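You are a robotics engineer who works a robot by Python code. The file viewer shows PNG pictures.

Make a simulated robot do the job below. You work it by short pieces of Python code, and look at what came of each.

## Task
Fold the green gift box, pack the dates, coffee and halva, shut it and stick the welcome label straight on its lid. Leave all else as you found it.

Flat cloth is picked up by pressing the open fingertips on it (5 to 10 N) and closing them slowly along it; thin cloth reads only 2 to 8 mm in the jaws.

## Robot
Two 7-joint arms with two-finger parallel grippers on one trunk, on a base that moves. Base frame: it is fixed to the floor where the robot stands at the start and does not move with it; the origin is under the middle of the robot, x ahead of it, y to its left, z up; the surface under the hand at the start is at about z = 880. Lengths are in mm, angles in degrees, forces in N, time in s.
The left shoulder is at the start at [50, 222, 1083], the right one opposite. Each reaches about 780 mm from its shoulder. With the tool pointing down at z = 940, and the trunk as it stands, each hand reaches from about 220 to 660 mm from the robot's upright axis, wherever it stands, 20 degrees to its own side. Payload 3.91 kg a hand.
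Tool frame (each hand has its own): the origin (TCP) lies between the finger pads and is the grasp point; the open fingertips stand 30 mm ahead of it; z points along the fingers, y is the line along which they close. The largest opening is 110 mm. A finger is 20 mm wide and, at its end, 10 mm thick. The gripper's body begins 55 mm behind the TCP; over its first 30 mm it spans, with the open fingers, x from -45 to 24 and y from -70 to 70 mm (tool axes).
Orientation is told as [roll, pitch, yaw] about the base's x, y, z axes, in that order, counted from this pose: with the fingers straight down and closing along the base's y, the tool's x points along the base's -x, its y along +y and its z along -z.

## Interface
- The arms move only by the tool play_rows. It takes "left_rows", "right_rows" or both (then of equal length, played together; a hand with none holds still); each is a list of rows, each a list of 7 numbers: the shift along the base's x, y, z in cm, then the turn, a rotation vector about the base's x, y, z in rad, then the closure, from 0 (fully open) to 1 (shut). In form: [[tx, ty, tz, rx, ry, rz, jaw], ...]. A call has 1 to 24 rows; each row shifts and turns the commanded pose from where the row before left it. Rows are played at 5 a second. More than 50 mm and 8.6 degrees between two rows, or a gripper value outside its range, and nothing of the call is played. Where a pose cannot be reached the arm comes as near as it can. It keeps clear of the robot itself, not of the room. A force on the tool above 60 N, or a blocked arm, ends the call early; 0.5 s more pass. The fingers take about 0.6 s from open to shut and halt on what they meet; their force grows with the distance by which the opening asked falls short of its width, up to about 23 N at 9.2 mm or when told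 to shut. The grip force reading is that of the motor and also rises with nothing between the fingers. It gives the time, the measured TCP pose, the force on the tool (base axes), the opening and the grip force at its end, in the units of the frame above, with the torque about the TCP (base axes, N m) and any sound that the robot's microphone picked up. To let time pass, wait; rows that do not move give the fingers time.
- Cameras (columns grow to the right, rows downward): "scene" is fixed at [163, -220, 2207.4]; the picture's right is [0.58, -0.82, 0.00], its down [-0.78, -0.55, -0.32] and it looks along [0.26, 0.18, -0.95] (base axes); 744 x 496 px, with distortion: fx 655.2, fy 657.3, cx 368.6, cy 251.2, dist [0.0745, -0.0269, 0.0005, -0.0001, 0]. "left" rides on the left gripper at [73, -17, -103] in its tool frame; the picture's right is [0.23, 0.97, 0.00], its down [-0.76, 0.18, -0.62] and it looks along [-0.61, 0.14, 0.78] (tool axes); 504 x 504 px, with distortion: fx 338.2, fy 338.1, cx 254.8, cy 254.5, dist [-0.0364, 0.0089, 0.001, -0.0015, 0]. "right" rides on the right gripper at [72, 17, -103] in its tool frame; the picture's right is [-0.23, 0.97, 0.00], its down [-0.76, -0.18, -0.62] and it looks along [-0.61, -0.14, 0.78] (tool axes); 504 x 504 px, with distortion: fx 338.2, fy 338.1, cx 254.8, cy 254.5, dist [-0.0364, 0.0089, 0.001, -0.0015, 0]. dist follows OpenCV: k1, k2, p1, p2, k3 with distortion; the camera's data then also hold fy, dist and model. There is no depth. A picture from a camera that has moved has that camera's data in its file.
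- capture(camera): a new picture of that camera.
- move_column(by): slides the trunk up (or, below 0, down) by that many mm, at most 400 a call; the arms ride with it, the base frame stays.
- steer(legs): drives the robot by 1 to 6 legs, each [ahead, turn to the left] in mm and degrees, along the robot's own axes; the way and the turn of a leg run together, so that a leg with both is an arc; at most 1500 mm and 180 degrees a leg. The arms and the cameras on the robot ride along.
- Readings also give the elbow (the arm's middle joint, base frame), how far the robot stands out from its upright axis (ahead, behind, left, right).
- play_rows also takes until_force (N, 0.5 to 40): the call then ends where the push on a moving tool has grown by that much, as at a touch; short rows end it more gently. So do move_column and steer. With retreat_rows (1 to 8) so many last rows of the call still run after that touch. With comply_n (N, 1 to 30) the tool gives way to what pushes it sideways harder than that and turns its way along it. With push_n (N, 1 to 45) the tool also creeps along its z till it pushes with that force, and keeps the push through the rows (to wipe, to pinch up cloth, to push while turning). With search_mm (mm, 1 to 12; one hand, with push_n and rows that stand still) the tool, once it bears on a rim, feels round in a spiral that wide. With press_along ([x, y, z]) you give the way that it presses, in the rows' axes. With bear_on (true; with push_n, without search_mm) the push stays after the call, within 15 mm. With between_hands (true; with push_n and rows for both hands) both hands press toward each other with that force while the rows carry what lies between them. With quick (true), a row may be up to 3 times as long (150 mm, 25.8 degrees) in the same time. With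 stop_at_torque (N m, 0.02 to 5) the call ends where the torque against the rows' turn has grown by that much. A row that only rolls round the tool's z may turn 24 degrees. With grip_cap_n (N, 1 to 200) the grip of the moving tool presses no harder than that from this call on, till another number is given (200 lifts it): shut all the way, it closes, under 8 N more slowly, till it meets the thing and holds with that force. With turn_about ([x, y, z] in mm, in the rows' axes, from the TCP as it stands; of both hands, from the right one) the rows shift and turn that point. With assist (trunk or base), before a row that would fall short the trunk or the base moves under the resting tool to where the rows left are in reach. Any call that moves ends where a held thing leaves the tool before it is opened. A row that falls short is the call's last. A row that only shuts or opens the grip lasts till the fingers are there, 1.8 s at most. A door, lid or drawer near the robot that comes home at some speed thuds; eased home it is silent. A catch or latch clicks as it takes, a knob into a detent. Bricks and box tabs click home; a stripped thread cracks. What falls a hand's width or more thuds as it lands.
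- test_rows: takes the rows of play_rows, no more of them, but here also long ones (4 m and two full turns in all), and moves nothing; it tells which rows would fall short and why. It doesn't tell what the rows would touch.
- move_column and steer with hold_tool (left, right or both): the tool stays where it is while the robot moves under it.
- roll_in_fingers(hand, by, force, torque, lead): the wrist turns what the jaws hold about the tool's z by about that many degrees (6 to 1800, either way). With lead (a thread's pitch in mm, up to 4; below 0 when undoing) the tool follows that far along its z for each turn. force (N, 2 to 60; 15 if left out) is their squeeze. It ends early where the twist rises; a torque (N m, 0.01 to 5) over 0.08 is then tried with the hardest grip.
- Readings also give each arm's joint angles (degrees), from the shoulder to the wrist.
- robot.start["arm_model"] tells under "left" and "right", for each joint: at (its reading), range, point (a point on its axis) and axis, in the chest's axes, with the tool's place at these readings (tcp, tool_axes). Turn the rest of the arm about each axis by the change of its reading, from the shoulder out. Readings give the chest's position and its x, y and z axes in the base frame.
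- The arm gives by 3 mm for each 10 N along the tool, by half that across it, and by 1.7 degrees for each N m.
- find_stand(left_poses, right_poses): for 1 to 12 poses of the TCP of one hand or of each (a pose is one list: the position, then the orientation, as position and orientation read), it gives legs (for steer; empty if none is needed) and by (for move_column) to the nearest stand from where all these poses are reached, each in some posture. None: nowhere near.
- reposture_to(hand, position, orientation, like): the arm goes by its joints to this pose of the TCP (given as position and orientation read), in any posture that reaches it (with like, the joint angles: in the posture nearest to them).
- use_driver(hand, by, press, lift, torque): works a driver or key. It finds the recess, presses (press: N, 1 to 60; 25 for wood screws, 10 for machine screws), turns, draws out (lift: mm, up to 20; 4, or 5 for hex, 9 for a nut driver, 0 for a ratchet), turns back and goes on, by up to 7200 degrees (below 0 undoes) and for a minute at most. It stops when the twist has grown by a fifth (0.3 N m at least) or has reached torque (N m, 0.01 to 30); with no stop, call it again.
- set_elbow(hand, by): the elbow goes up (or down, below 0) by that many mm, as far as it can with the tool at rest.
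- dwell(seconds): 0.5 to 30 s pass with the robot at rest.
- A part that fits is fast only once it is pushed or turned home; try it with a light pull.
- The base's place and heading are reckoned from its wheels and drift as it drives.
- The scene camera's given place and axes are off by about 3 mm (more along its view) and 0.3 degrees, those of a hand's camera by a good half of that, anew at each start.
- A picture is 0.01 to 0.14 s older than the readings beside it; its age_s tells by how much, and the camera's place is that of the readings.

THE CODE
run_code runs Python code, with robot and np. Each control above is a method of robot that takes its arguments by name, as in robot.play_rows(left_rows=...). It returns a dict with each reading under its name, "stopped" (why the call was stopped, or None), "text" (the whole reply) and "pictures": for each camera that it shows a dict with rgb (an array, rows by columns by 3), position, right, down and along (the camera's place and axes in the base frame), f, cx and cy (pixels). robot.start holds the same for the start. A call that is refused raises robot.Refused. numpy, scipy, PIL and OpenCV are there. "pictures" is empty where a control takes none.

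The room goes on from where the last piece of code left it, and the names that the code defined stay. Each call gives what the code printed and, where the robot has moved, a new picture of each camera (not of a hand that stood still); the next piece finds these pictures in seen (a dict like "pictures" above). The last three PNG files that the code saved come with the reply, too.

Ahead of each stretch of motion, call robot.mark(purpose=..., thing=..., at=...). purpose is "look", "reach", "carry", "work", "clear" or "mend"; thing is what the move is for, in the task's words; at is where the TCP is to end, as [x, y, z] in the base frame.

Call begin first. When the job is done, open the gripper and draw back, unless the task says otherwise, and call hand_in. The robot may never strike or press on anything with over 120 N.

Request:
begin()

```text
The code runs in /workdir/runs/start0.
t: 0.0
left_position: [474.9, 203.4, 1198.6]
left_orientation: [0.1, 0.1, 0.1]
left_contact_force: [-0.1, -0.4, -0.3]
left_ft_torque: [0.05, -0.02, -0.02]
left_width: 109.8
left_grip_force: 0.1
left_joint angles: [130.4, 27.7, -99.5, 61.4, -62.2, 115.2, -143.0]
left_elbow: [260.3, 344.1, 1259.5]
right_position: [377.1, -144.9, 1075.4]
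right_orientation: [-0.1, 0.0, 0.0]
right_contact_force: [0.3, -0.5, -0.3]
right_ft_torque: [-0.05, -0.03, -0.02]
right_width: 110.4
right_grip_force: 0.1
right_joint angles: [100.6, 37.6, -66.9, 106.8, 108.1, -115.2, 75.0]
right_elbow: [289.6, -387.2, 1139.0]
trunk travel left (down, up): [-325.0, 157.0]
robot x, y, heading: [-0.2, -1.8, -0.1]
stands out: [523.0, 293.0, 410.0, 457.0]
chest position: [-0.5, 1.3, 1083.0]
chest axes: [[1.0, 0.0, 0.0], [0.0, 1.0, 0.0], [0.0, 0.0, 1.0]]
at 0 s; pictures: scene, right, left
```

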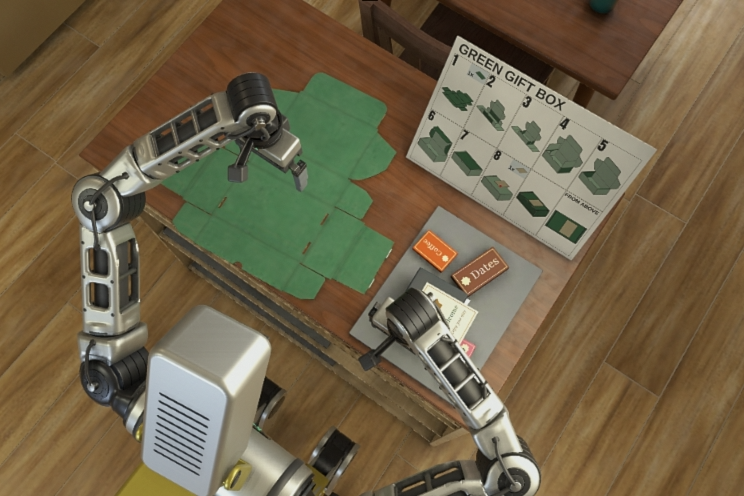

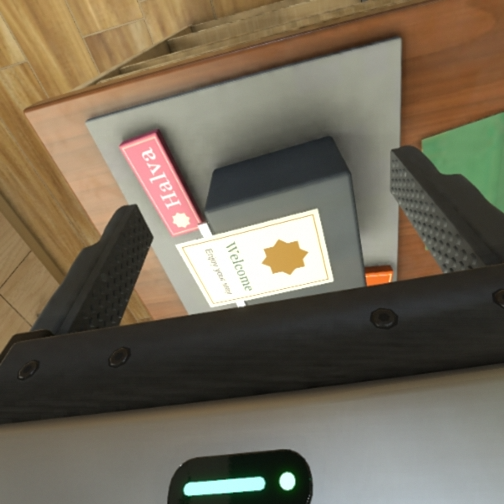

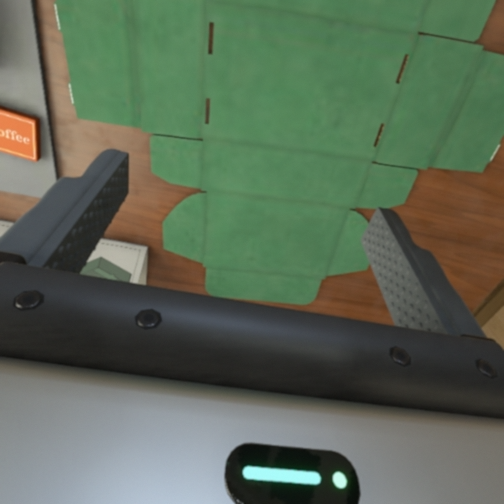

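```python
import cv2, json
from PIL import Image
print(robot.start.keys())
P=robot.start['pictures']
for k,v in P.items():
    print(k,{a:(b if a!='rgb' else b.shape) for a,b in v.items()})
print(robot.start['arm_model'])
print(robot.start['text'])
def save(img,name,scale=1,box=None):
    if box is not None:
        x0,y0,x1,y1=box; img=img[y0:y1,x0:x1]
    im=Image.fromarray(np.ascontiguousarray(img))
    if scale!=1: im=im.resize((int(im.width*scale),int(im.height*scale)),Image.BICUBIC)
    im.save(name)
sc=P['scene']['rgb']
save(sc,'a.png',5,(400,25,665,270))
save(sc,'b.png',4,(130,55,420,315))
save(sc,'c.png',5,(340,195,550,410))
```

```text
dict_keys(['stopped', 'text', 't', 'left_position', 'left_orientation', 'left_contact_force', 'left_ft_torque', 'left_width', 'left_grip_force', 'left_joint angles', 'left_elbow', 'right_position', 'right_orientation', 'right_contact_force', 'right_ft_torque', 'right_width', 'right_grip_force', 'right_joint angles', 'right_elbow', 'trunk travel left (down, up)', 'robot x, y, heading', 'stands out', 'chest position', 'chest axes', 'pictures', 'arm_model'])
scene {'position': array([ 163. , -220. , 2207.4]), 'right': array([ 0.5756, -0.8178,  0.    ]), 'down': array([-0.7757, -0.5459, -0.3166]), 'along': array([ 0.2589,  0.1822, -0.9486]), 'f': 655.2, 'cx': 368.6, 'cy': 251.2, 'fy': 657.3, 'dist': array([ 0.0745, -0.0269,  0.0005, -0.0001,  0.    ]), 'model': 'radial', 'age_s': 0.042, 'rgb': (496, 744, 3)}
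right {'position': array([ 304.9, -126.4, 1177.9]), 'right': array([ 0.2272,  0.9739, -0.0012]), 'down': array([ 0.7617, -0.177 ,  0.6232]), 'along': array([ 0.6068, -0.1425, -0.782 ]), 'f': 338.2, 'cx': 254.8, 'cy': 254.5, 'fy': 338.1, 'dist': array([-0.0364,  0.0089,  0.001 , -0.0015,  0.    ]), 'model': 'radial', 'age_s': 0.05, 'rgb': (504, 504, 3)}
left {'position': array([ 403.1,  187. , 1300.5]), 'right': array([-0.2282,  0.9737, -0.0014]), 'down': array([0.7606, 0.1791, 0.624 ]), 'along': array([ 0.6077,  0.1413, -0.7814]), 'f': 338.2, 'cx': 254.8, 'cy': 254.5, 'fy': 338.1, 'dist': array([-0.0364,  0.0089,  0.001 , -0.0015,  0.    ]), 'model': 'radial', 'age_s': 0.032, 'rgb': (504, 504, 3)}
{'left': {'at': [130.44, 27.74, -99.54, 61.42, -62.18, 115.16, -142.99], 'range': [[-66.0, 170.0], [-23.0, 147.0], [-147.0, 147.0], [2.0, 144.0], [-164.0, 164.0], [-115.0, 115.0], [-172.0, 172.0]], 'point': [[50.0, 157.8, 0.0], [50.0, 222.2, 0.0], [110.1, 263.8, 51.3], [259.6, 343.3, 174.3], [333.7, 309.7, 221.9], [475.4, 203.2, 305.3], [475.4, 203.2, 250.3]], 'axis': [[0.0, -1.0, 0.0], [-0.6487, 0.0, 0.761], [-0.6736, -0.4654, -0.5742], [0.581, 0.1467, -0.8006], [-0.7234, 0.5437, -0.4254], [0.601, 0.7993, -0.0004], [0.0, 0.0005, 1.0]], 'slides': [False, False, False, False, False, False, False], 'tcp': [475.4, 203.1, 115.3], 'tool_axes': [[-1.0, -0.0012, 0.0], [-0.0012, 1.0, -0.0005], [0.0, -0.0005, -1.0]]}, 'right': {'at': [100.63, 37.64, -66.95, 106.8, 108.09, -115.16, 75.02], 'range': [[-66.0, 170.0], [-23.0, 147.0], [-147.0, 147.0], [2.0, 144.0], [-164.0, 164.0], [-115.0, 115.0], [-172.0, 172.0]], 'point': [[50.0, -157.8, 0.0], [50.0, -222.2, 0.0], [119.5, -276.8, 13.0], [291.2, -389.4, 53.2], [330.5, -316.3, 98.0], [376.5, -145.1, 181.4], [376.5, -145.1, 126.4]], 'axis':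 [[0.0, -1.0, 0.0], [0.1844, 0.0, -0.9829], [0.7783, -0.6106, 0.146], [-0.4047, -0.3101, 0.8603], [0.2346, 0.8741, 0.4254], [0.9658, -0.2591, -0.0001], [-0.0001, 0.0002, -1.0]], 'slides': [False, False, False, False, False, False, False], 'tcp': [376.5, -145.1, -8.6], 'tool_axes': [[-1.0, 0.0007, 0.0001], [0.0007, 1.0, 0.0002], [-0.0001, 0.0002, -1.0]]}}
t: 0.0
left_position: [474.9, 203.4, 1198.6]
left_orientation: [0.1, 0.1, 0.1]
left_contact_force: [-0.1, -0.4, -0.3]
left_ft_torque: [0.05, -0.02, -0.02]
left_width: 109.8
left_grip_force: 0.1
left_joint angles: [130.4, 27.7, -99.5, 61.4, -62.2, 115.2, -143.0]
left_elbow: [260.3, 344.1, 1259.5]
right_position: [377.1, -144.9, 1075.4]
right_orientation: [-0.1, 0.0, 0.0]
right_contact_force: [0.3, -0.5, -0.3]
right_ft_torque: [-0.05, -0.03, -0.02]
right_width: 110.4
right_grip_force: 0.1
right_joint angles: [100.6, 37.6, -66.9, 106.8, 108.1, -115.2, 75.0]
right_elbow: [289.6, -387.2, 1139.0]
trunk travel left (down, up): [-325.0, 157.0]
robot x, y, heading: [-0.2, -1.8, -0.1]
stands out: [523.0, 293.0, 410.0, 457.0]
chest position: [-0.5, 1.3, 1083.0]
chest axes: [[1.0, 0.0, 0.0], [0.0, 1.0, 0.0], [0.0, 0.0, 1.0]]
at 0 s; pictures: a.png, b.png, c.png
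```

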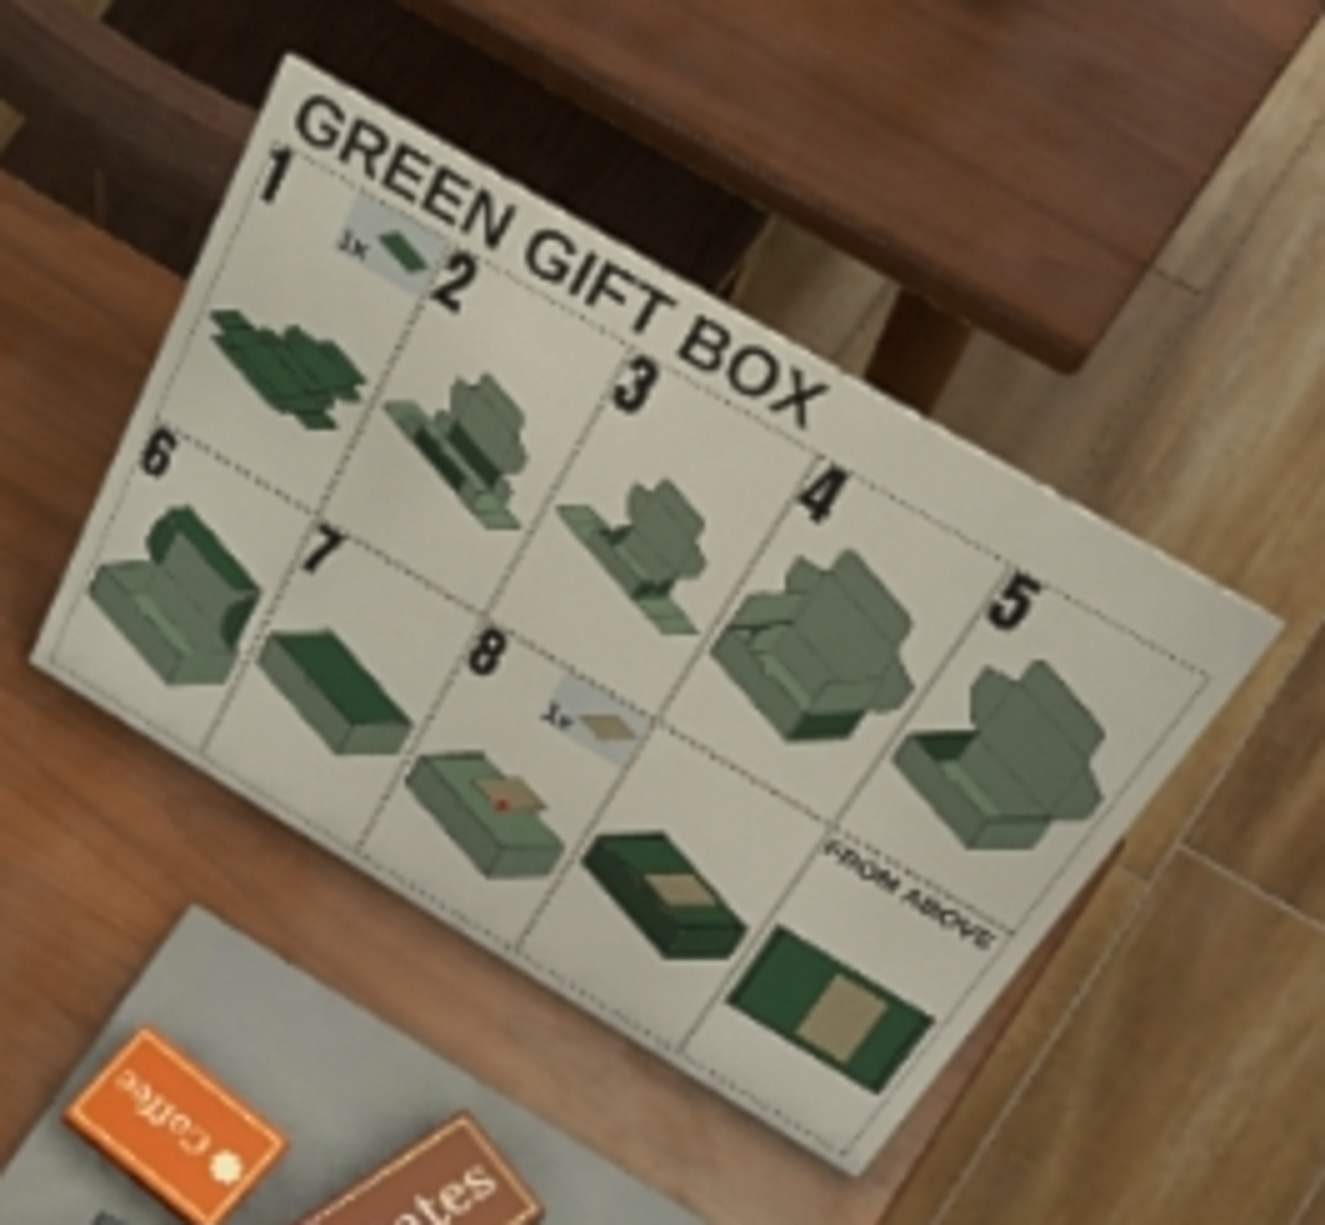

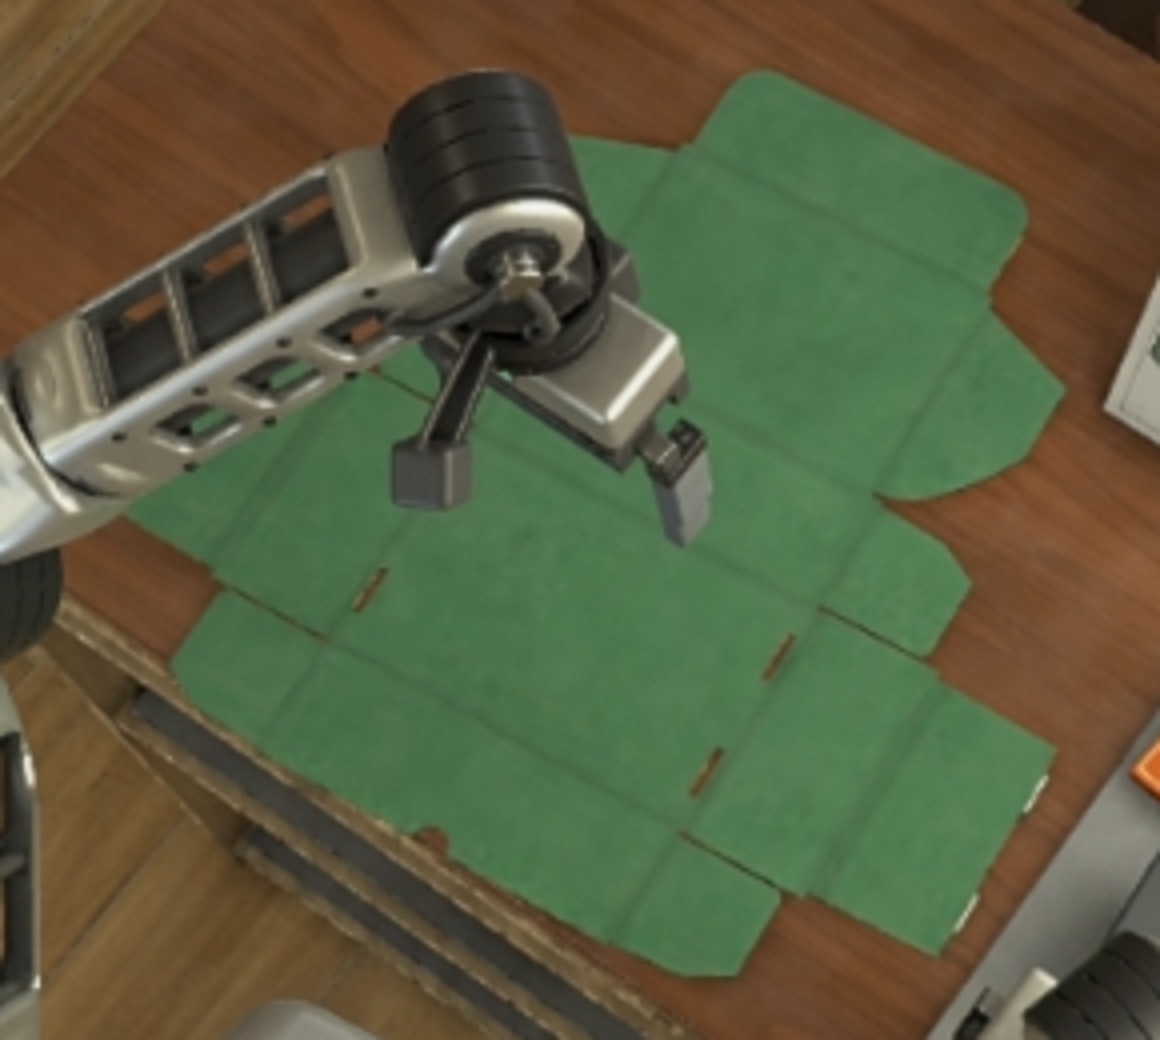

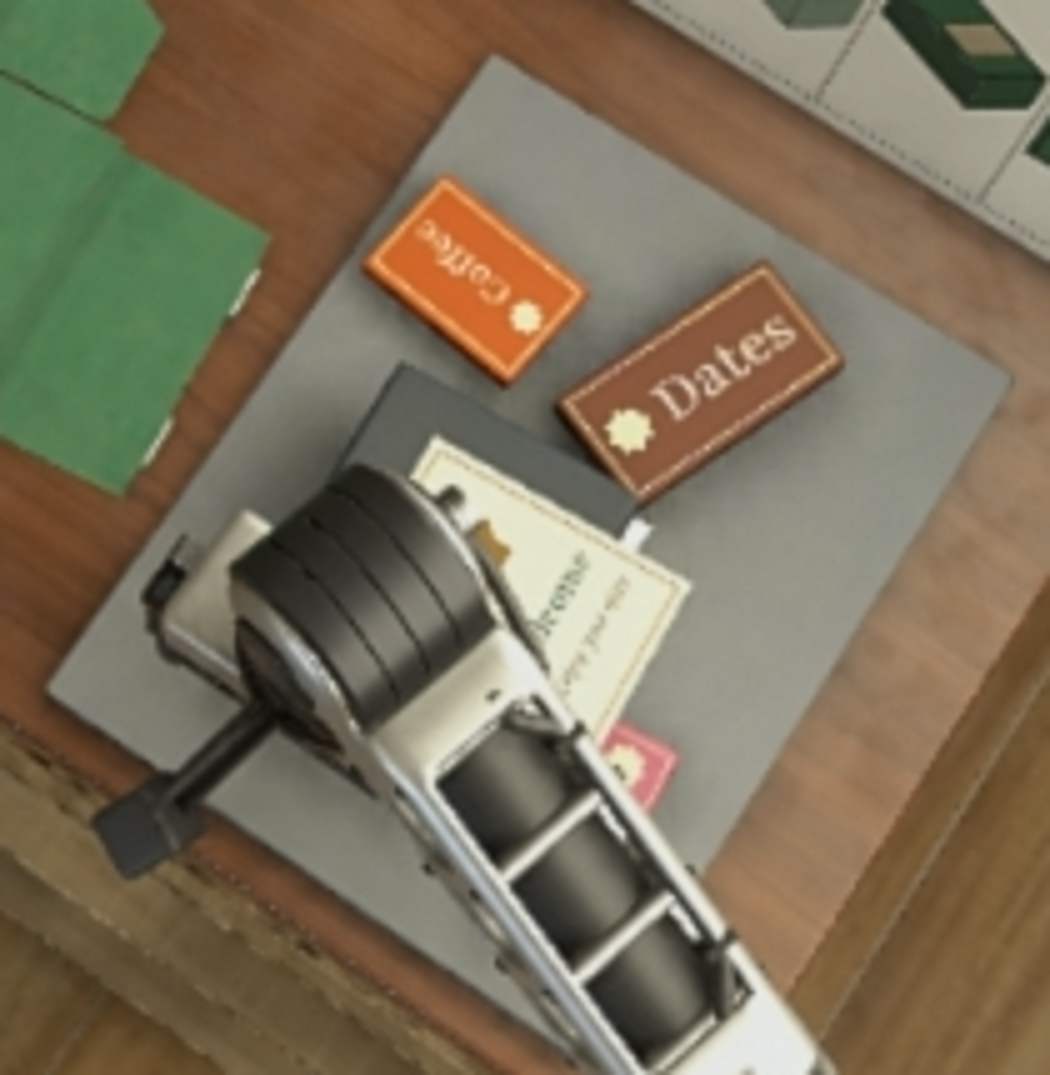

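```python
def Kof(c): return np.array([[c['f'],0,c['cx']],[0,c['fy'],c['cy']],[0,0,1.]])
def Rof(c):
    R=np.array([c['right'],c['down'],c['along']],float)
    u,s,vt=np.linalg.svd(R); return u@vt
def proj(c,pts):
    pts=np.atleast_2d(np.array(pts,float))
    q=(pts-np.array(c['position']))@Rof(c).T
    x=q[:,0]/q[:,2]; y=q[:,1]/q[:,2]
    k1,k2,p1,p2,k3=c['dist']; r2=x*x+y*y
    rad=1+k1*r2+k2*r2*r2+k3*r2**3
    xd=x*rad+2*p1*x*y+p2*(r2+2*x*x); yd=y*rad+p1*(r2+2*y*y)+2*p2*x*y
    uv=np.stack([c['f']*xd+c['cx'],c['fy']*yd+c['cy']],1)
    uv[(q[:,2]<=0)|(r2>2.5)]=-1e4
    return uv
def ray(c,uv):
    p=cv2.undistortPoints(np.array(uv,float).reshape(-1,1,2),Kof(c),np.array(c['dist'],float)).reshape(-1,2)
    d=np.c_[p,np.ones(len(p))]@Rof(c)
    return d/np.linalg.norm(d,axis=1,keepdims=True)
def onz(c,uv,z):
    d=ray(c,uv); o=np.array(c['position'])
    return o+d*((z-o[2])/d[:,2])[:,None]
def onplane(c,uv,p0,n):
    d=ray(c,uv); o=np.array(c['position']); n=np.array(n,float)
    return o+d*(((np.array(p0)-o)@n)/(d@n))[:,None]
def tri(obs):
    A=np.zeros((3,3)); b=np.zeros(3)
    for c,uv in obs:
        d=ray(c,[uv])[0]; M=np.eye(3)-np.outer(d,d); A+=M; b+=M@np.array(c['position'])
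    p=np.linalg.solve(A,b)
    return p,[np.round(proj(c,p)[0]-uv,1) for c,uv in obs]
def avgcap(cam,n=6):
    cs=[robot.capture(camera=cam)['pictures'][cam] for i in range(n)]
    c=dict(cs[-1]); c['rgb']=np.mean([x['rgb'].astype(float) for x in cs],0).round().astype(np.uint8)
    return c
def ortho(c,z,xr,yr,s=2,grid=50,name=None,gain=1):
    # picture: up=+x, left=+y
    xs=np.arange(xr[1],xr[0],-1/s); ys=np.arange(yr[1],yr[0],-1/s)
    Y,X=np.meshgrid(ys,xs)
    uv=proj(c,np.c_[X.ravel(),Y.ravel(),np.full(X.size,z)]).reshape(X.shape+(2,)).astype(np.float32)
    im=cv2.remap(c['rgb'],uv[...,0],uv[...,1],cv2.INTER_CUBIC)
    im=np.clip(im.astype(float)*gain,0,255).astype(np.uint8)
    if grid:
        ov=im.copy()
        for x in range(int(np.ceil(xr[0]/grid)*grid),int(xr[1]),grid):
            r=int(round((xr[1]-x)*s)); cv2.line(ov,(0,r),(im.shape[1],r),(255,255,255),1)
        for y in range(int(np.ceil(yr[0]/grid)*grid),int(yr[1]),grid):
            r=int(round((yr[1]-y)*s)); cv2.line(ov,(r,0),(r,im.shape[0]),(255,255,255),1)
        im=cv2.addWeighted(im,0.75,ov,0.25,0)
        for x in range(int(np.ceil(xr[0]/grid)*grid),int(xr[1]),grid):
            cv2.putText(im,str(x),(2,int((xr[1]-x)*s)-2),0,0.45,(255,255,0),1)
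        for y in range(int(np.ceil(yr[0]/grid)*grid),int(yr[1]),grid):
            cv2.putText(im,str(y),(int((yr[1]-y)*s)+2,12),0,0.45,(255,255,0),1)
    if name: Image.fromarray(im).save(name)
    return im
S0=avgcap('scene',10); L0=avgcap('left',6); R0=avgcap('right',6)
ortho(S0,880,(230,850),(-450,560),1.5,name='a.png')
ortho(L0,880,(330,800),(-100,480),2.4,name='b.png')
# card
src=np.float32([[457.6,35.5],[656.5,149.6],[571,260],[406,157]])
W,H=1600,900
M=cv2.getPerspectiveTransform(src,np.float32([[0,0],[W,0],[W,H],[0,H]]))
Image.fromarray(cv2.warpPerspective(S0['rgb'],M,(W,H),flags=cv2.INTER_LANCZOS4)).save('c.png')
```

```text
at 0 s; pictures: a.png, b.png, c.png
```

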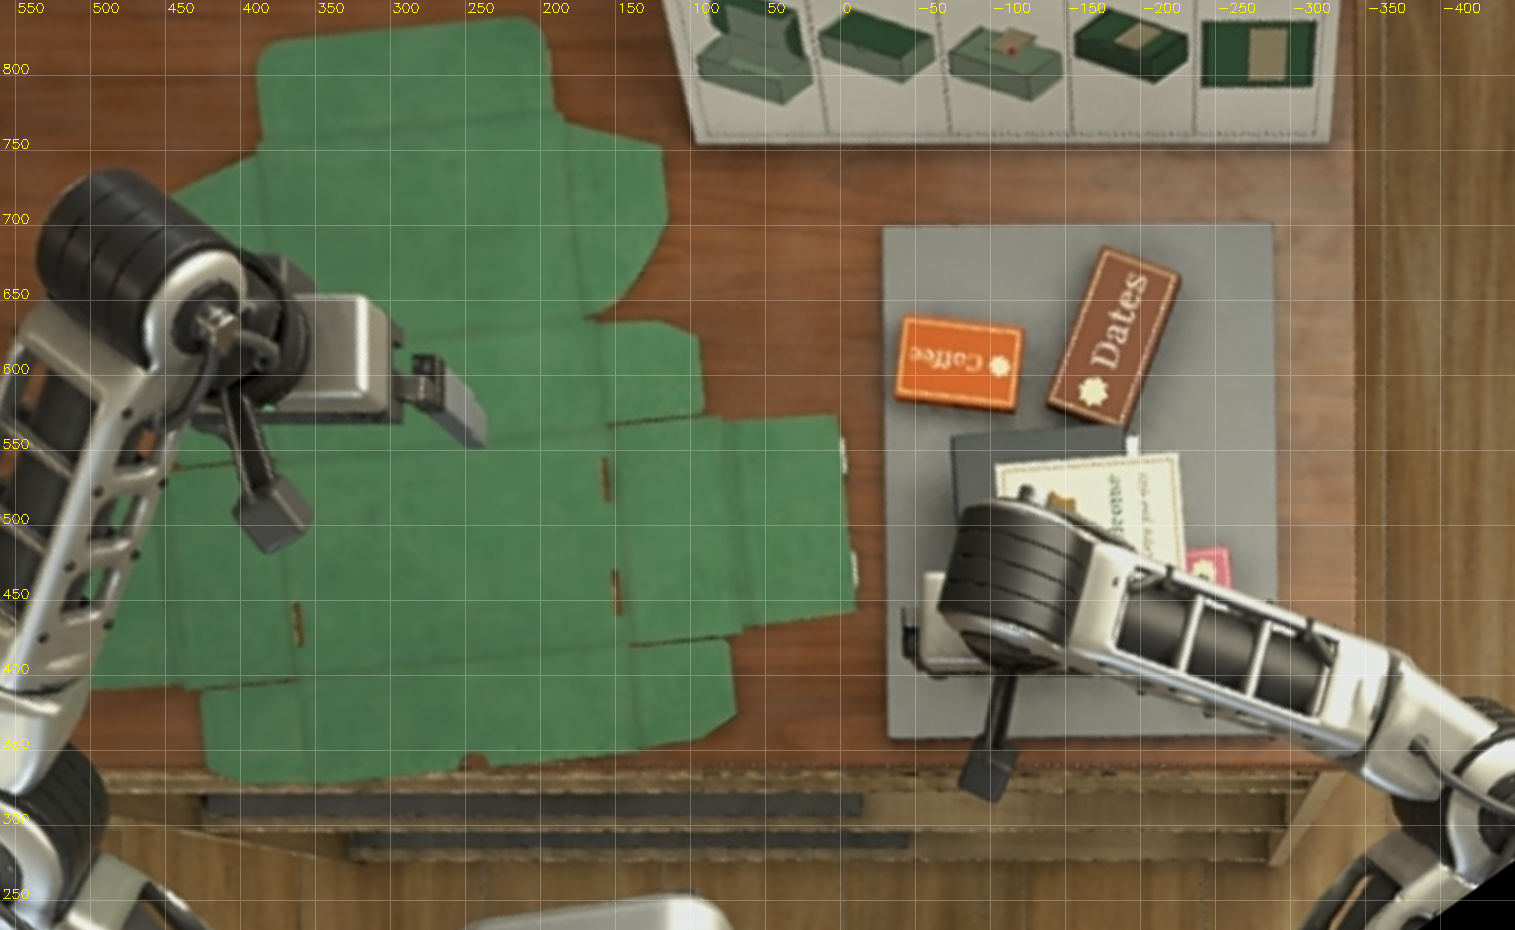

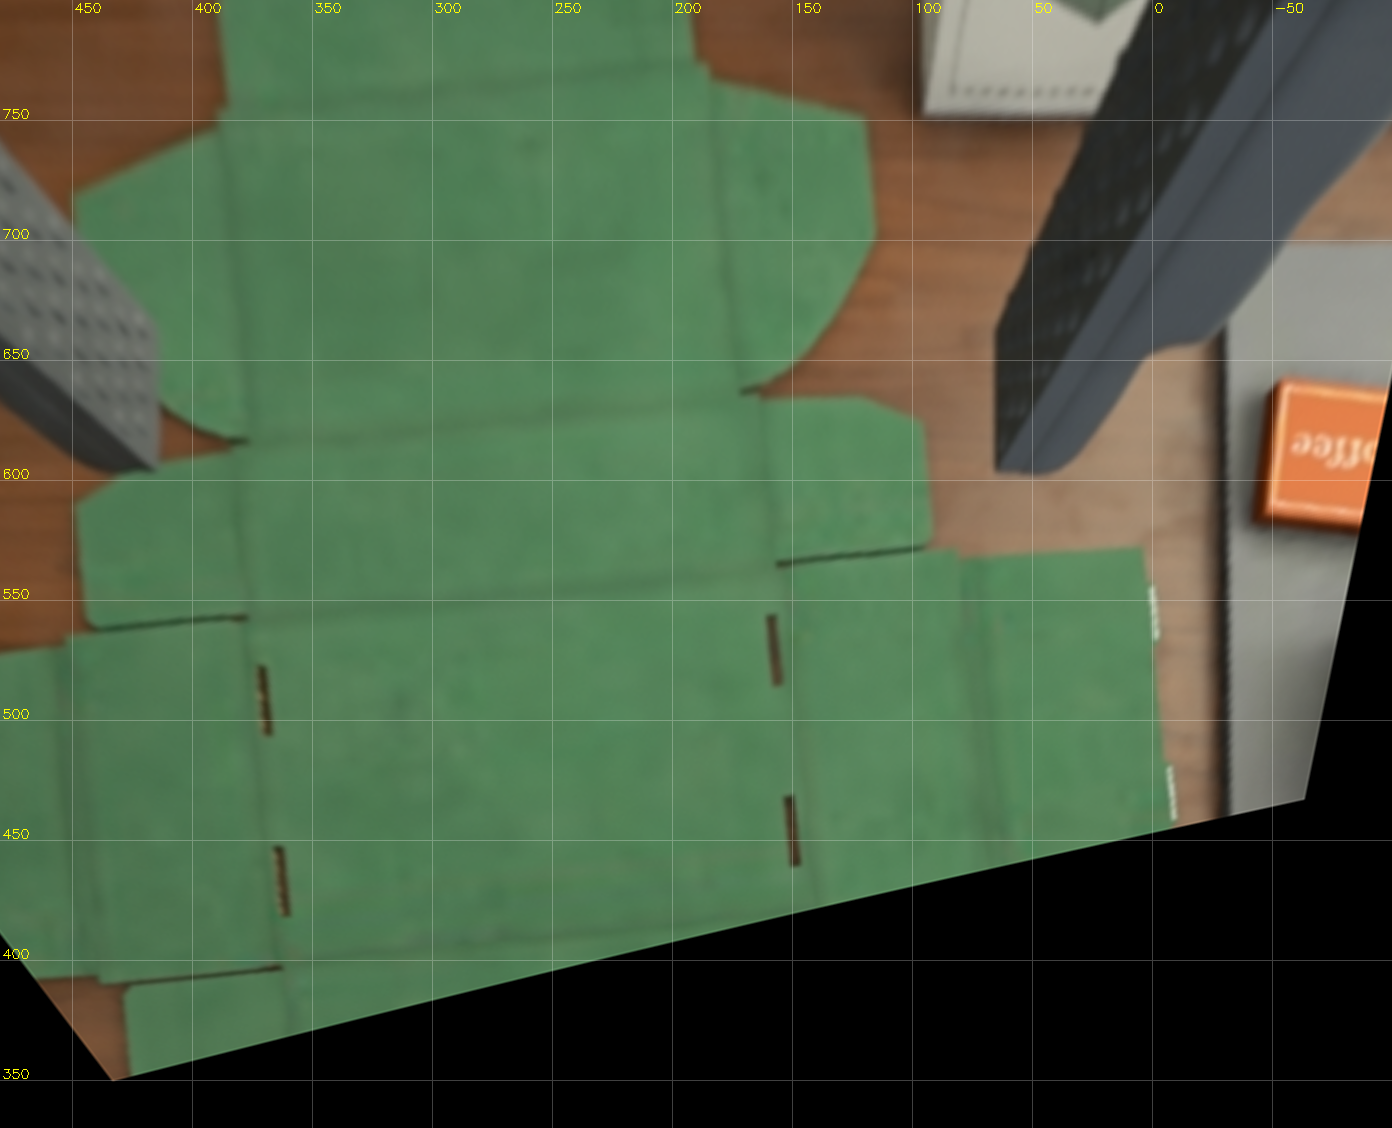

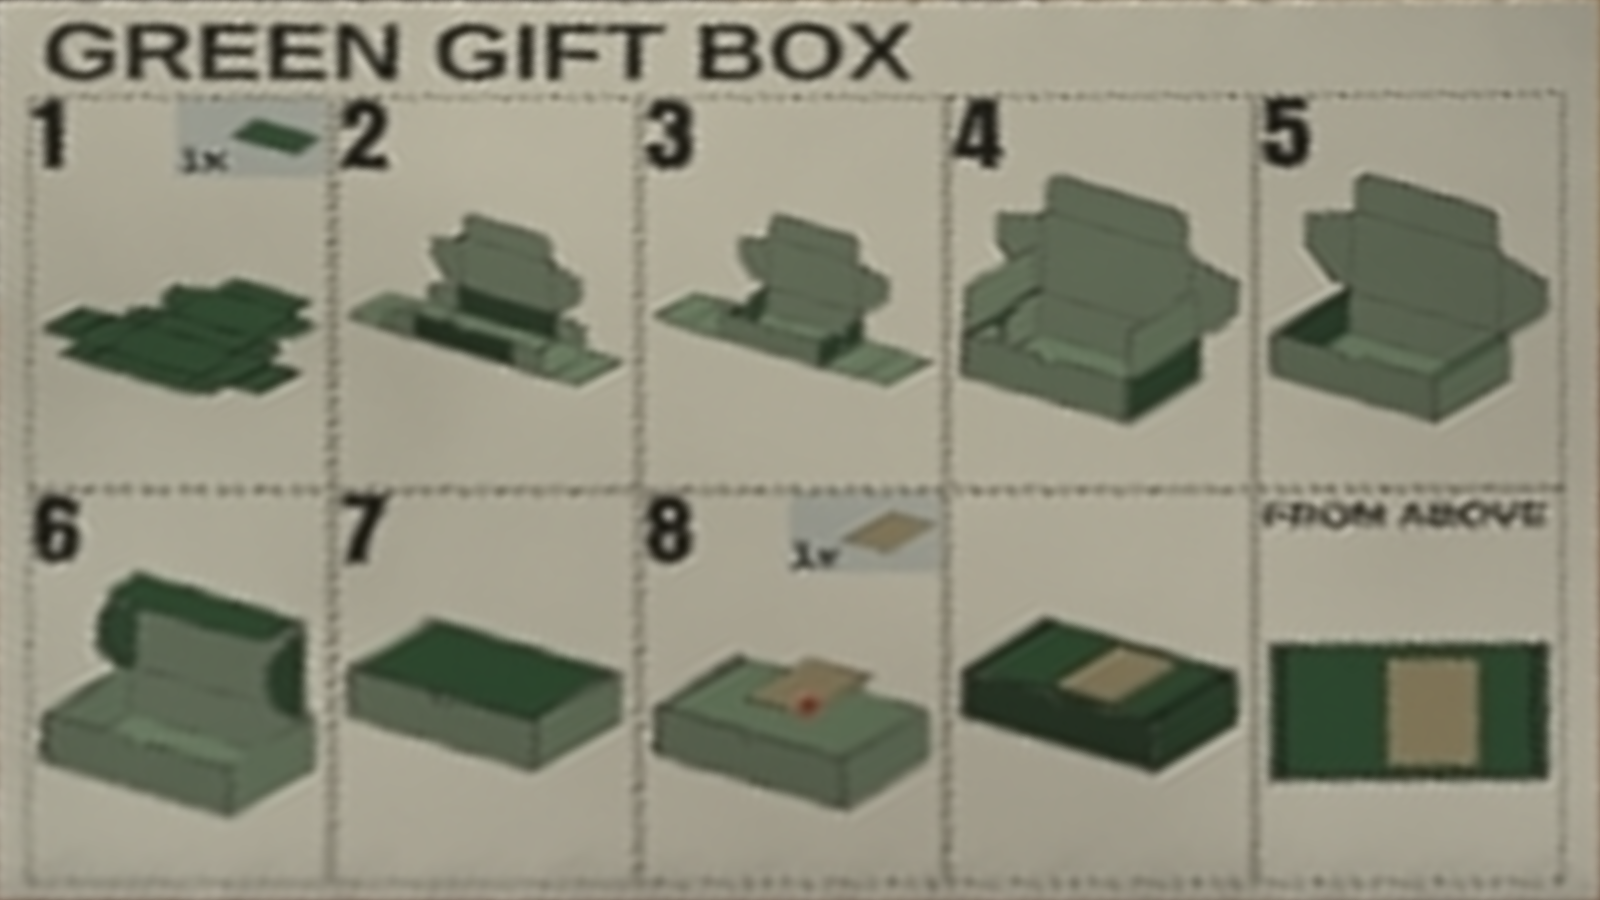

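```python
save(S0['rgb'],'a.png',4,(100,280,480,496))
save(R0['rgb'],'b.png',3.5,(70,20,430,330))
save(L0['rgb'],'c.png',3,(0,0,504,320))
for uv,z in [((345,440),150),((352,455),100),((275,385),150),((283,395),100),((78,160),880),((500,397),880),((243,0),880),((120,490),300)]:
    print(uv,z,onz(S0,[uv],z).round())
```

```text
(345, 440) 150 [[ 196. -110.  150.]]
(352, 455) 100 [[ 174. -150.  100.]]
(275, 385) 150 [[203. 162. 150.]]
(283, 395) 100 [[195. 131. 100.]]
(78, 160) 880 [[329. 681. 880.]]
(500, 397) 880 [[ 427. -352.  880.]]
(243, 0) 880 [[872. 650. 880.]]
(120, 490) 300 [[-254.  305.  300.]]
at 0 s; pictures: a.png, b.png, c.png
```

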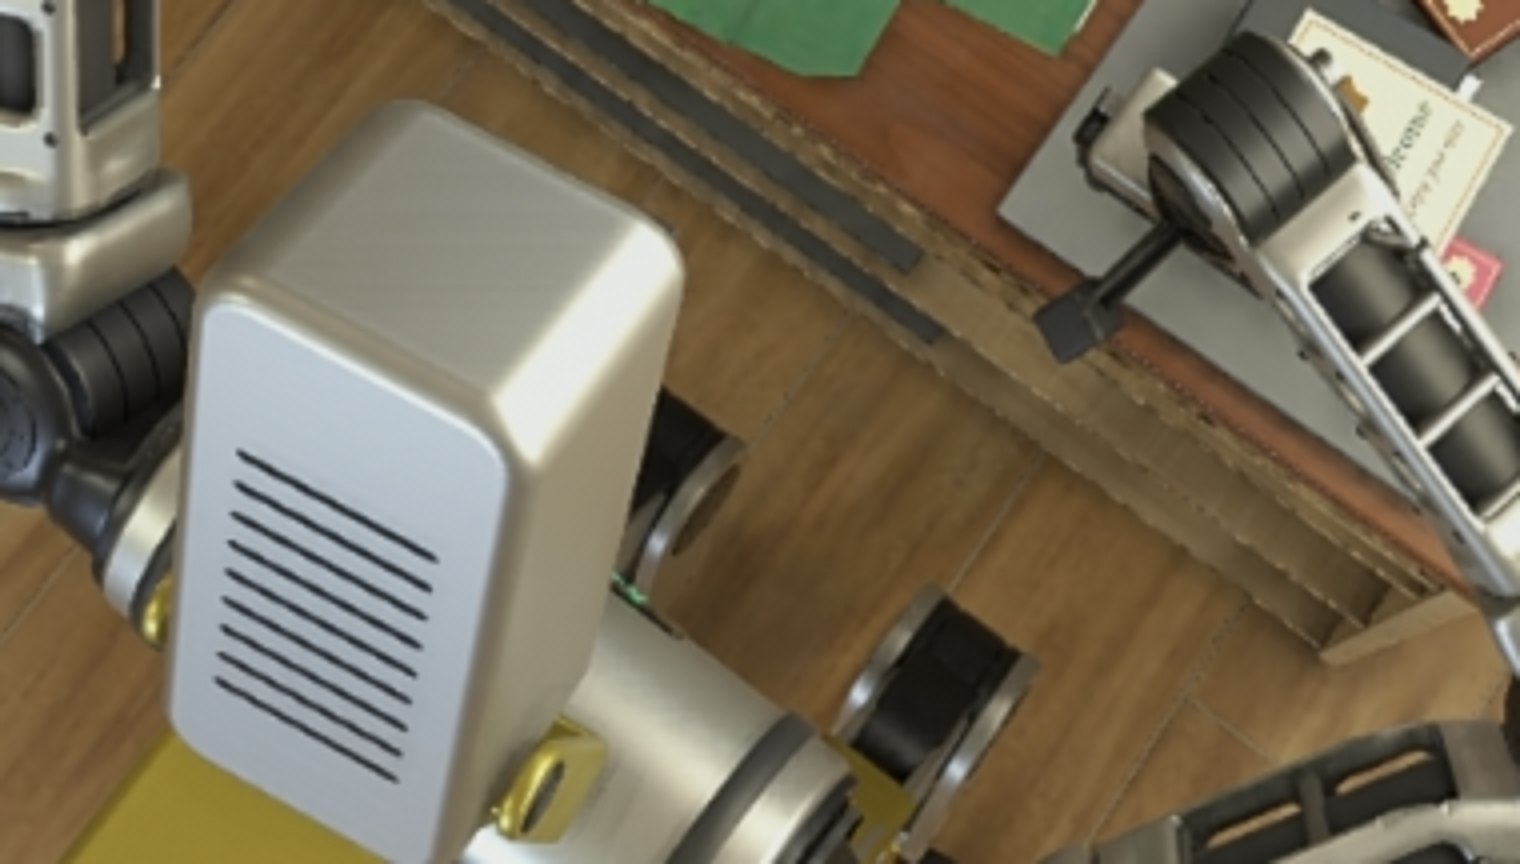

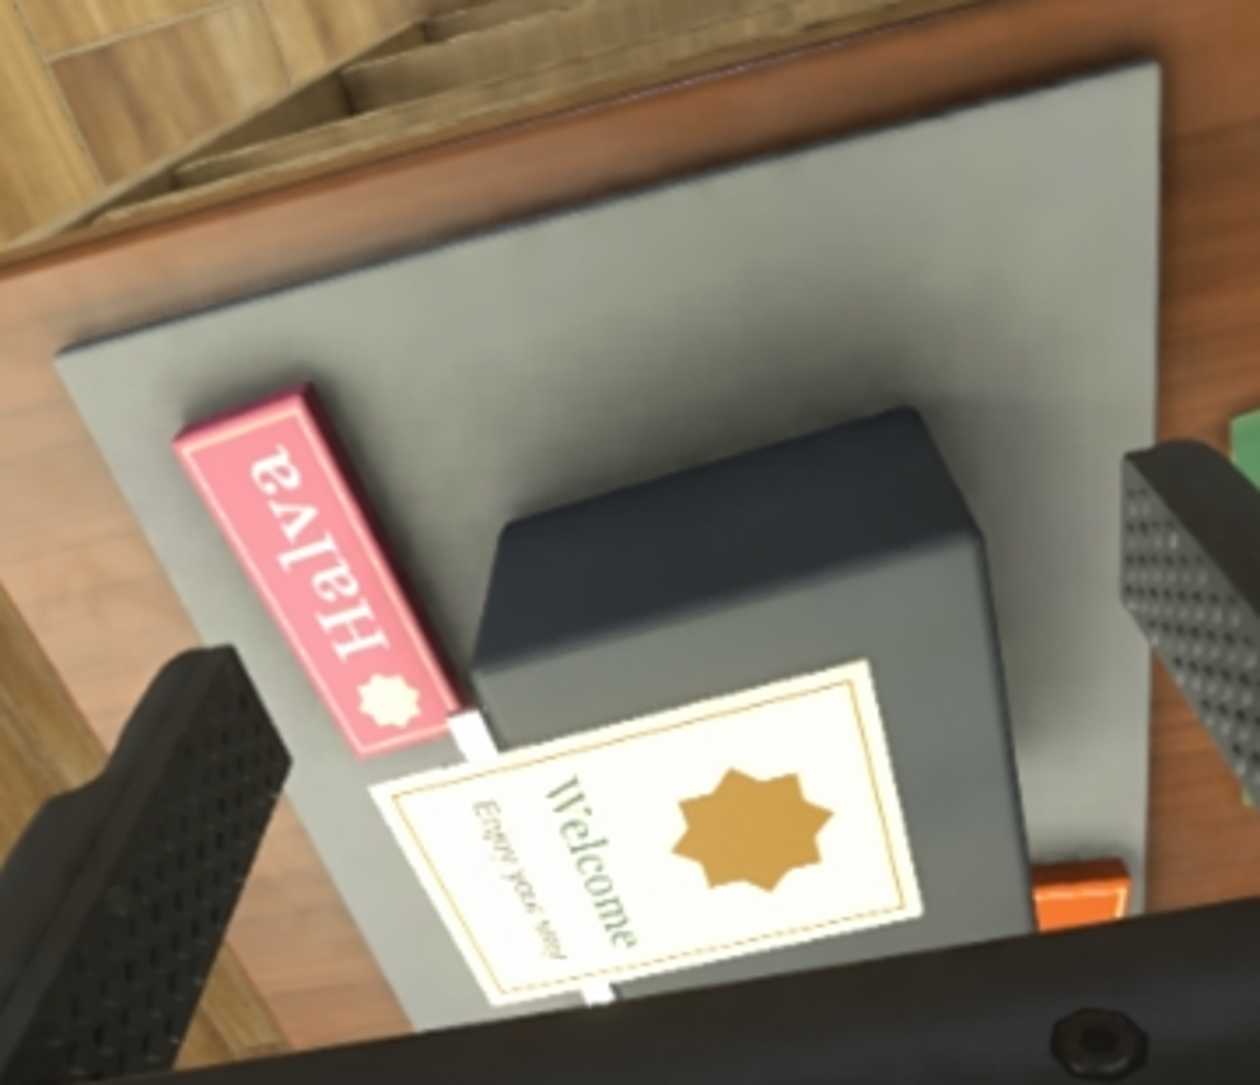

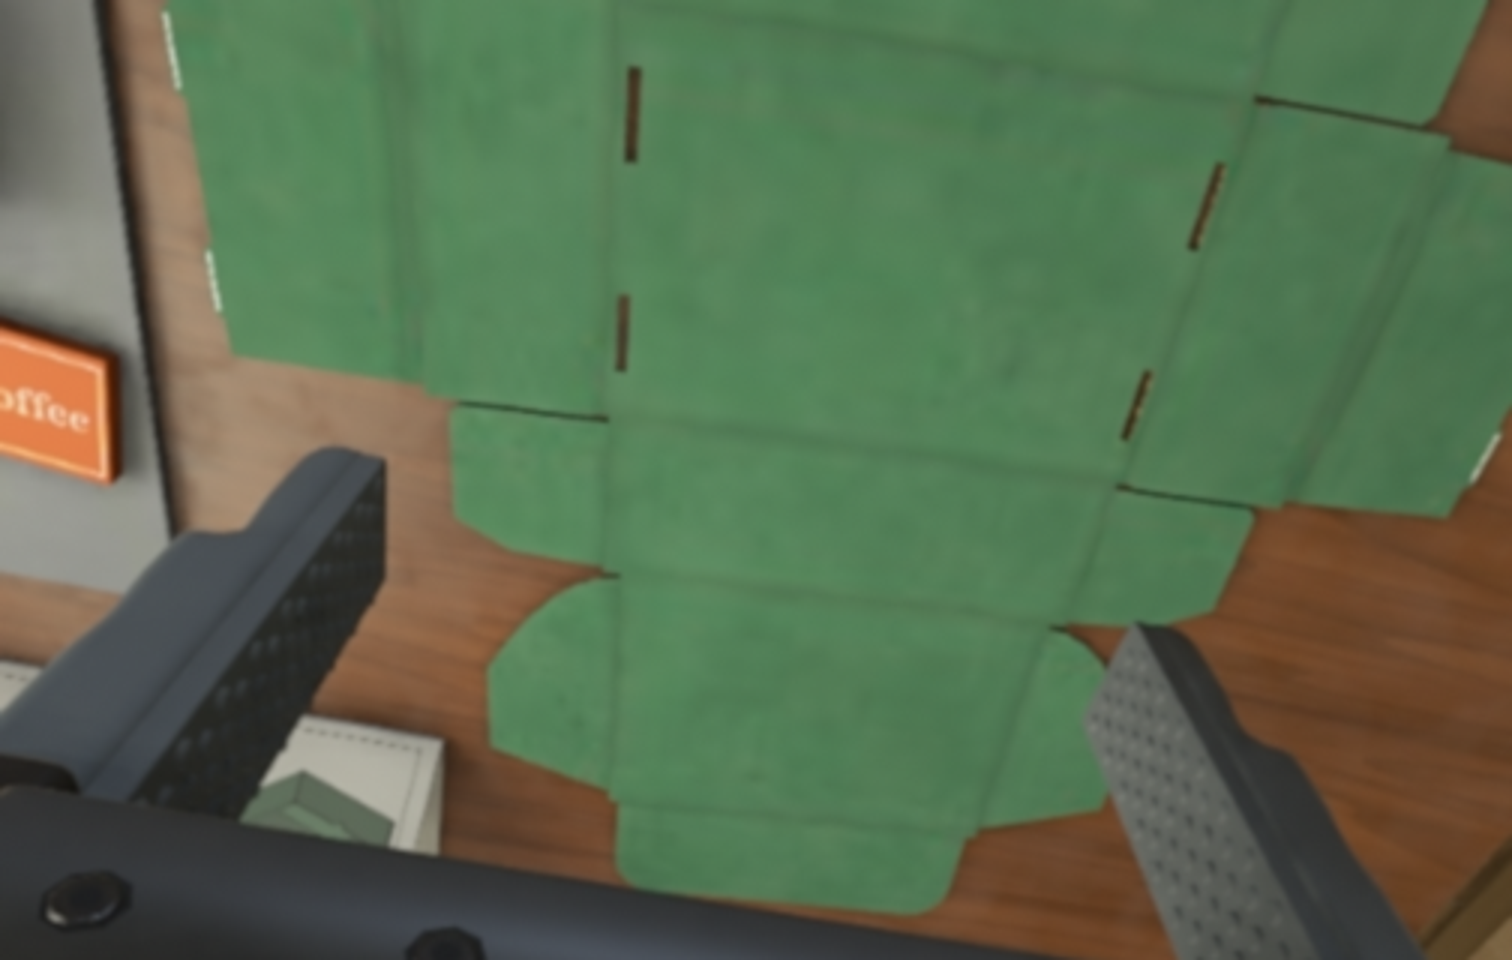

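```python
def sc_c(x,y): return ((x+0.5)/5+340-0.5,(y+0.5)/5+195-0.5)
def r_b(x,y): return ((x+0.5)/3.5+70-0.5,(y+0.5)/3.5+20-0.5)
def l_c(x,y): return ((x+0.5)/3-0.5,(y+0.5)/3-0.5)
def sc_b(x,y): return ((x+0.5)/4+130-0.5,(y+0.5)/4+55-0.5)
np.set_printoptions(suppress=True,precision=1,linewidth=160)
for n,a,b in [('label far-left',sc_c(435,433),r_b(922,915)),('label far-right',sc_c(693,584),r_b(492,1005)),('tray near-left',sc_c(48,690),r_b(1158,62)),('halva far-right',sc_c(680,752),r_b(360,760)),('coffee near-left',sc_c(364,263),r_b(1127,878))]:
    print(n,tri([(S0,a),(R0,b)]))
for n,a,b in [('coffee near-left',sc_c(364,263),l_c(106,355)),('coffee far-left',sc_c(444,174),l_c(110,484)),('inner wall far corner',sc_b(1056,750),l_c(232,355)),('ear corner',sc_b(971,583),l_c(454,517)),('wing corner',sc_b(1065,388),l_c(491,745)),('slot RB far',sc_b(793,635),l_c(621,371)),('slot RF near',sc_b(693,796),l_c(634,67)),('slot LF near',sc_b(356,611),l_c(1221,163)),('card corner',(405.8,156.6),l_c(444,741))]:
    print(n,tri([(S0,a),(L0,b)]))
print(tri([(R0,r_b(1127,878)),(L0,l_c(106,355))]))
```

```text
label far-left (array([ 518.5, -107.8,  960.1]), [array([-0.9, -0.6]), array([-2.4,  0.3])])
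label far-right (array([ 527.2, -223.7,  957.4]), [array([-0.4, -0.8]), array([-1.7, -0.6])])
tray near-left (array([351.7, -38.5, 917.9]), [array([-0.6,  0.7]), array([-0.3,  3.2])])
halva far-right (array([ 484.5, -257.3,  890.9]), [array([-0. , -0.3]), array([-0.5, -0.4])])
coffee near-left (array([580.9, -36.5, 895.9]), [array([-1. , -0.4]), array([-2.1,  0.7])])
coffee near-left (array([580. , -38.8, 893.7]), [array([-0.4,  0.9]), array([0.2, 1.9])])
coffee far-left (array([633.8, -44.4, 895.8]), [array([-0.1,  0.3]), array([0.1, 0.5])])
inner wall far corner (array([573.5,   3.2, 877.7]), [array([-0.,  0.]), array([0. , 0.1])])
ear corner (array([625.6,  95.6, 878.8]), [array([-0.1,  0.3]), array([0.1, 0.5])])
wing corner (array([753.2, 120.3, 877.4]), [array([0. , 0.3]), array([0.2, 0.4])])
slot RB far (array([546.3, 158.8, 874.2]), [array([-0.1,  0.2]), array([-0. ,  0.3])])
slot RF near (array([440.4, 147.8, 875.7]), [array([-0.3,  0.2]), array([-0.3,  0.7])])
slot LF near (array([418.1, 357.3, 886.8]), [array([-0.3, -0.2]), array([-0.7, -0.1])])
card corner (array([756.5,  95.6, 876.5]), [array([0. , 0.2]), array([0.1, 0.2])])
(array([575.5, -35.5, 900.3]), [array([ 0.1, -0.5]), array([-0.3,  0.4])])
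at 0 s; pictures: none, as the robot has not moved
```

```python
from scipy.spatial.transform import Rotation as Rot
from scipy.optimize import least_squares
def Rz(a): return Rot.from_euler('z',a,degrees=True).as_matrix()
def Rx(a): return Rot.from_euler('x',a,degrees=True).as_matrix()
def Ry(a): return Rot.from_euler('y',a,degrees=True).as_matrix()
BOX={'o':np.array([481.,259.,878.]),'a':5.7}
def B(p): return BOX['o']+np.array(p,float)@Rz(BOX['a']).T
def toB(p): return (np.array(p,float)-BOX['o'])@Rz(BOX['a'])
def borth(c,w,ur,vr,s=2,grid=20,name=None,gain=1,off=0):
    us=np.arange(ur[1],ur[0],-1/s); vs=np.arange(vr[1],vr[0],-1/s)
    V,U=np.meshgrid(vs,us)
    uv=proj(c,B(np.c_[U.ravel(),V.ravel(),np.full(U.size,w)])).reshape(U.shape+(2,)).astype(np.float32)
    im=cv2.remap(c['rgb'],uv[...,0],uv[...,1],cv2.INTER_CUBIC)
    im=np.clip((im.astype(float)-off)*gain,0,255).astype(np.uint8)
    if grid:
        ov=im.copy()
        U_=range(int(np.ceil(ur[0]/grid)*grid),int(ur[1]),grid); V_=range(int(np.ceil(vr[0]/grid)*grid),int(vr[1]),grid)
        for x in U_:
            r=int(round((ur[1]-x)*s)); cv2.line(ov,(0,r),(im.shape[1],r),(255,255,255),1)
        for y in V_:
            r=int(round((vr[1]-y)*s)); cv2.line(ov,(r,0),(r,im.shape[0]),(255,255,255),1)
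        im=cv2.addWeighted(im,0.8,ov,0.2,0)
        for x in U_: cv2.putText(im,str(x),(2,int((ur[1]-x)*s)-2),0,0.42,(255,255,0),1)
        for y in V_: cv2.putText(im,str(y),(int((vr[1]-y)*s)+2,12),0,0.42,(255,255,0),1)
    if name: Image.fromarray(im).save(name)
    return im
borth(L0,2,(-160,370),(-280,280),2.6,name='a.png',gain=1.8,off=40)
borth(S0,2,(-160,370),(-280,280),2.6,name='b.png',gain=1.8,off=30)
AM=robot.start['arm_model']
def fk(hand,q):
    m=AM[hand]; R=np.eye(3); t=np.zeros(3); pts=[]
    for i in range(7):
        p=np.array(m['point'][i]); a=np.array(m['axis'][i]); a=a/np.linalg.norm(a)
        pts.append(R@p+t)
        Ri=Rot.from_rotvec(a*np.radians(q[i]-m['at'][i])).as_matrix()
        t=t+R@(p-Ri@p); R=R@Ri
    return R@np.array(m['tcp'])+t, R@np.array(m['tool_axes']).T, np.array(pts)
print(fk('left',AM['left']['at']))
for uv,z in [((431,445),0),((346,435),130),((358,447),100)]: print(onz(S0,[uv],z))
```

```text
(array([475.4, 203.1, 115.3]), array([[-1., -0.,  0.],
       [-0.,  1., -0.],
       [ 0., -0., -1.]]), array([[ 50. , 157.8,   0. ],
       [ 50. , 222.2,   0. ],
       [110.1, 263.8,  51.3],
       [259.6, 343.3, 174.3],
       [333.7, 309.7, 221.9],
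       [475.4, 203.2, 305.3],
       [475.4, 203.2, 250.3]]))
[[ 345.9 -336.5    0. ]]
[[ 210.2 -102.7  130. ]]
[[ 203.7 -151.6  100. ]]
at 0 s; pictures: a.png, b.png
```

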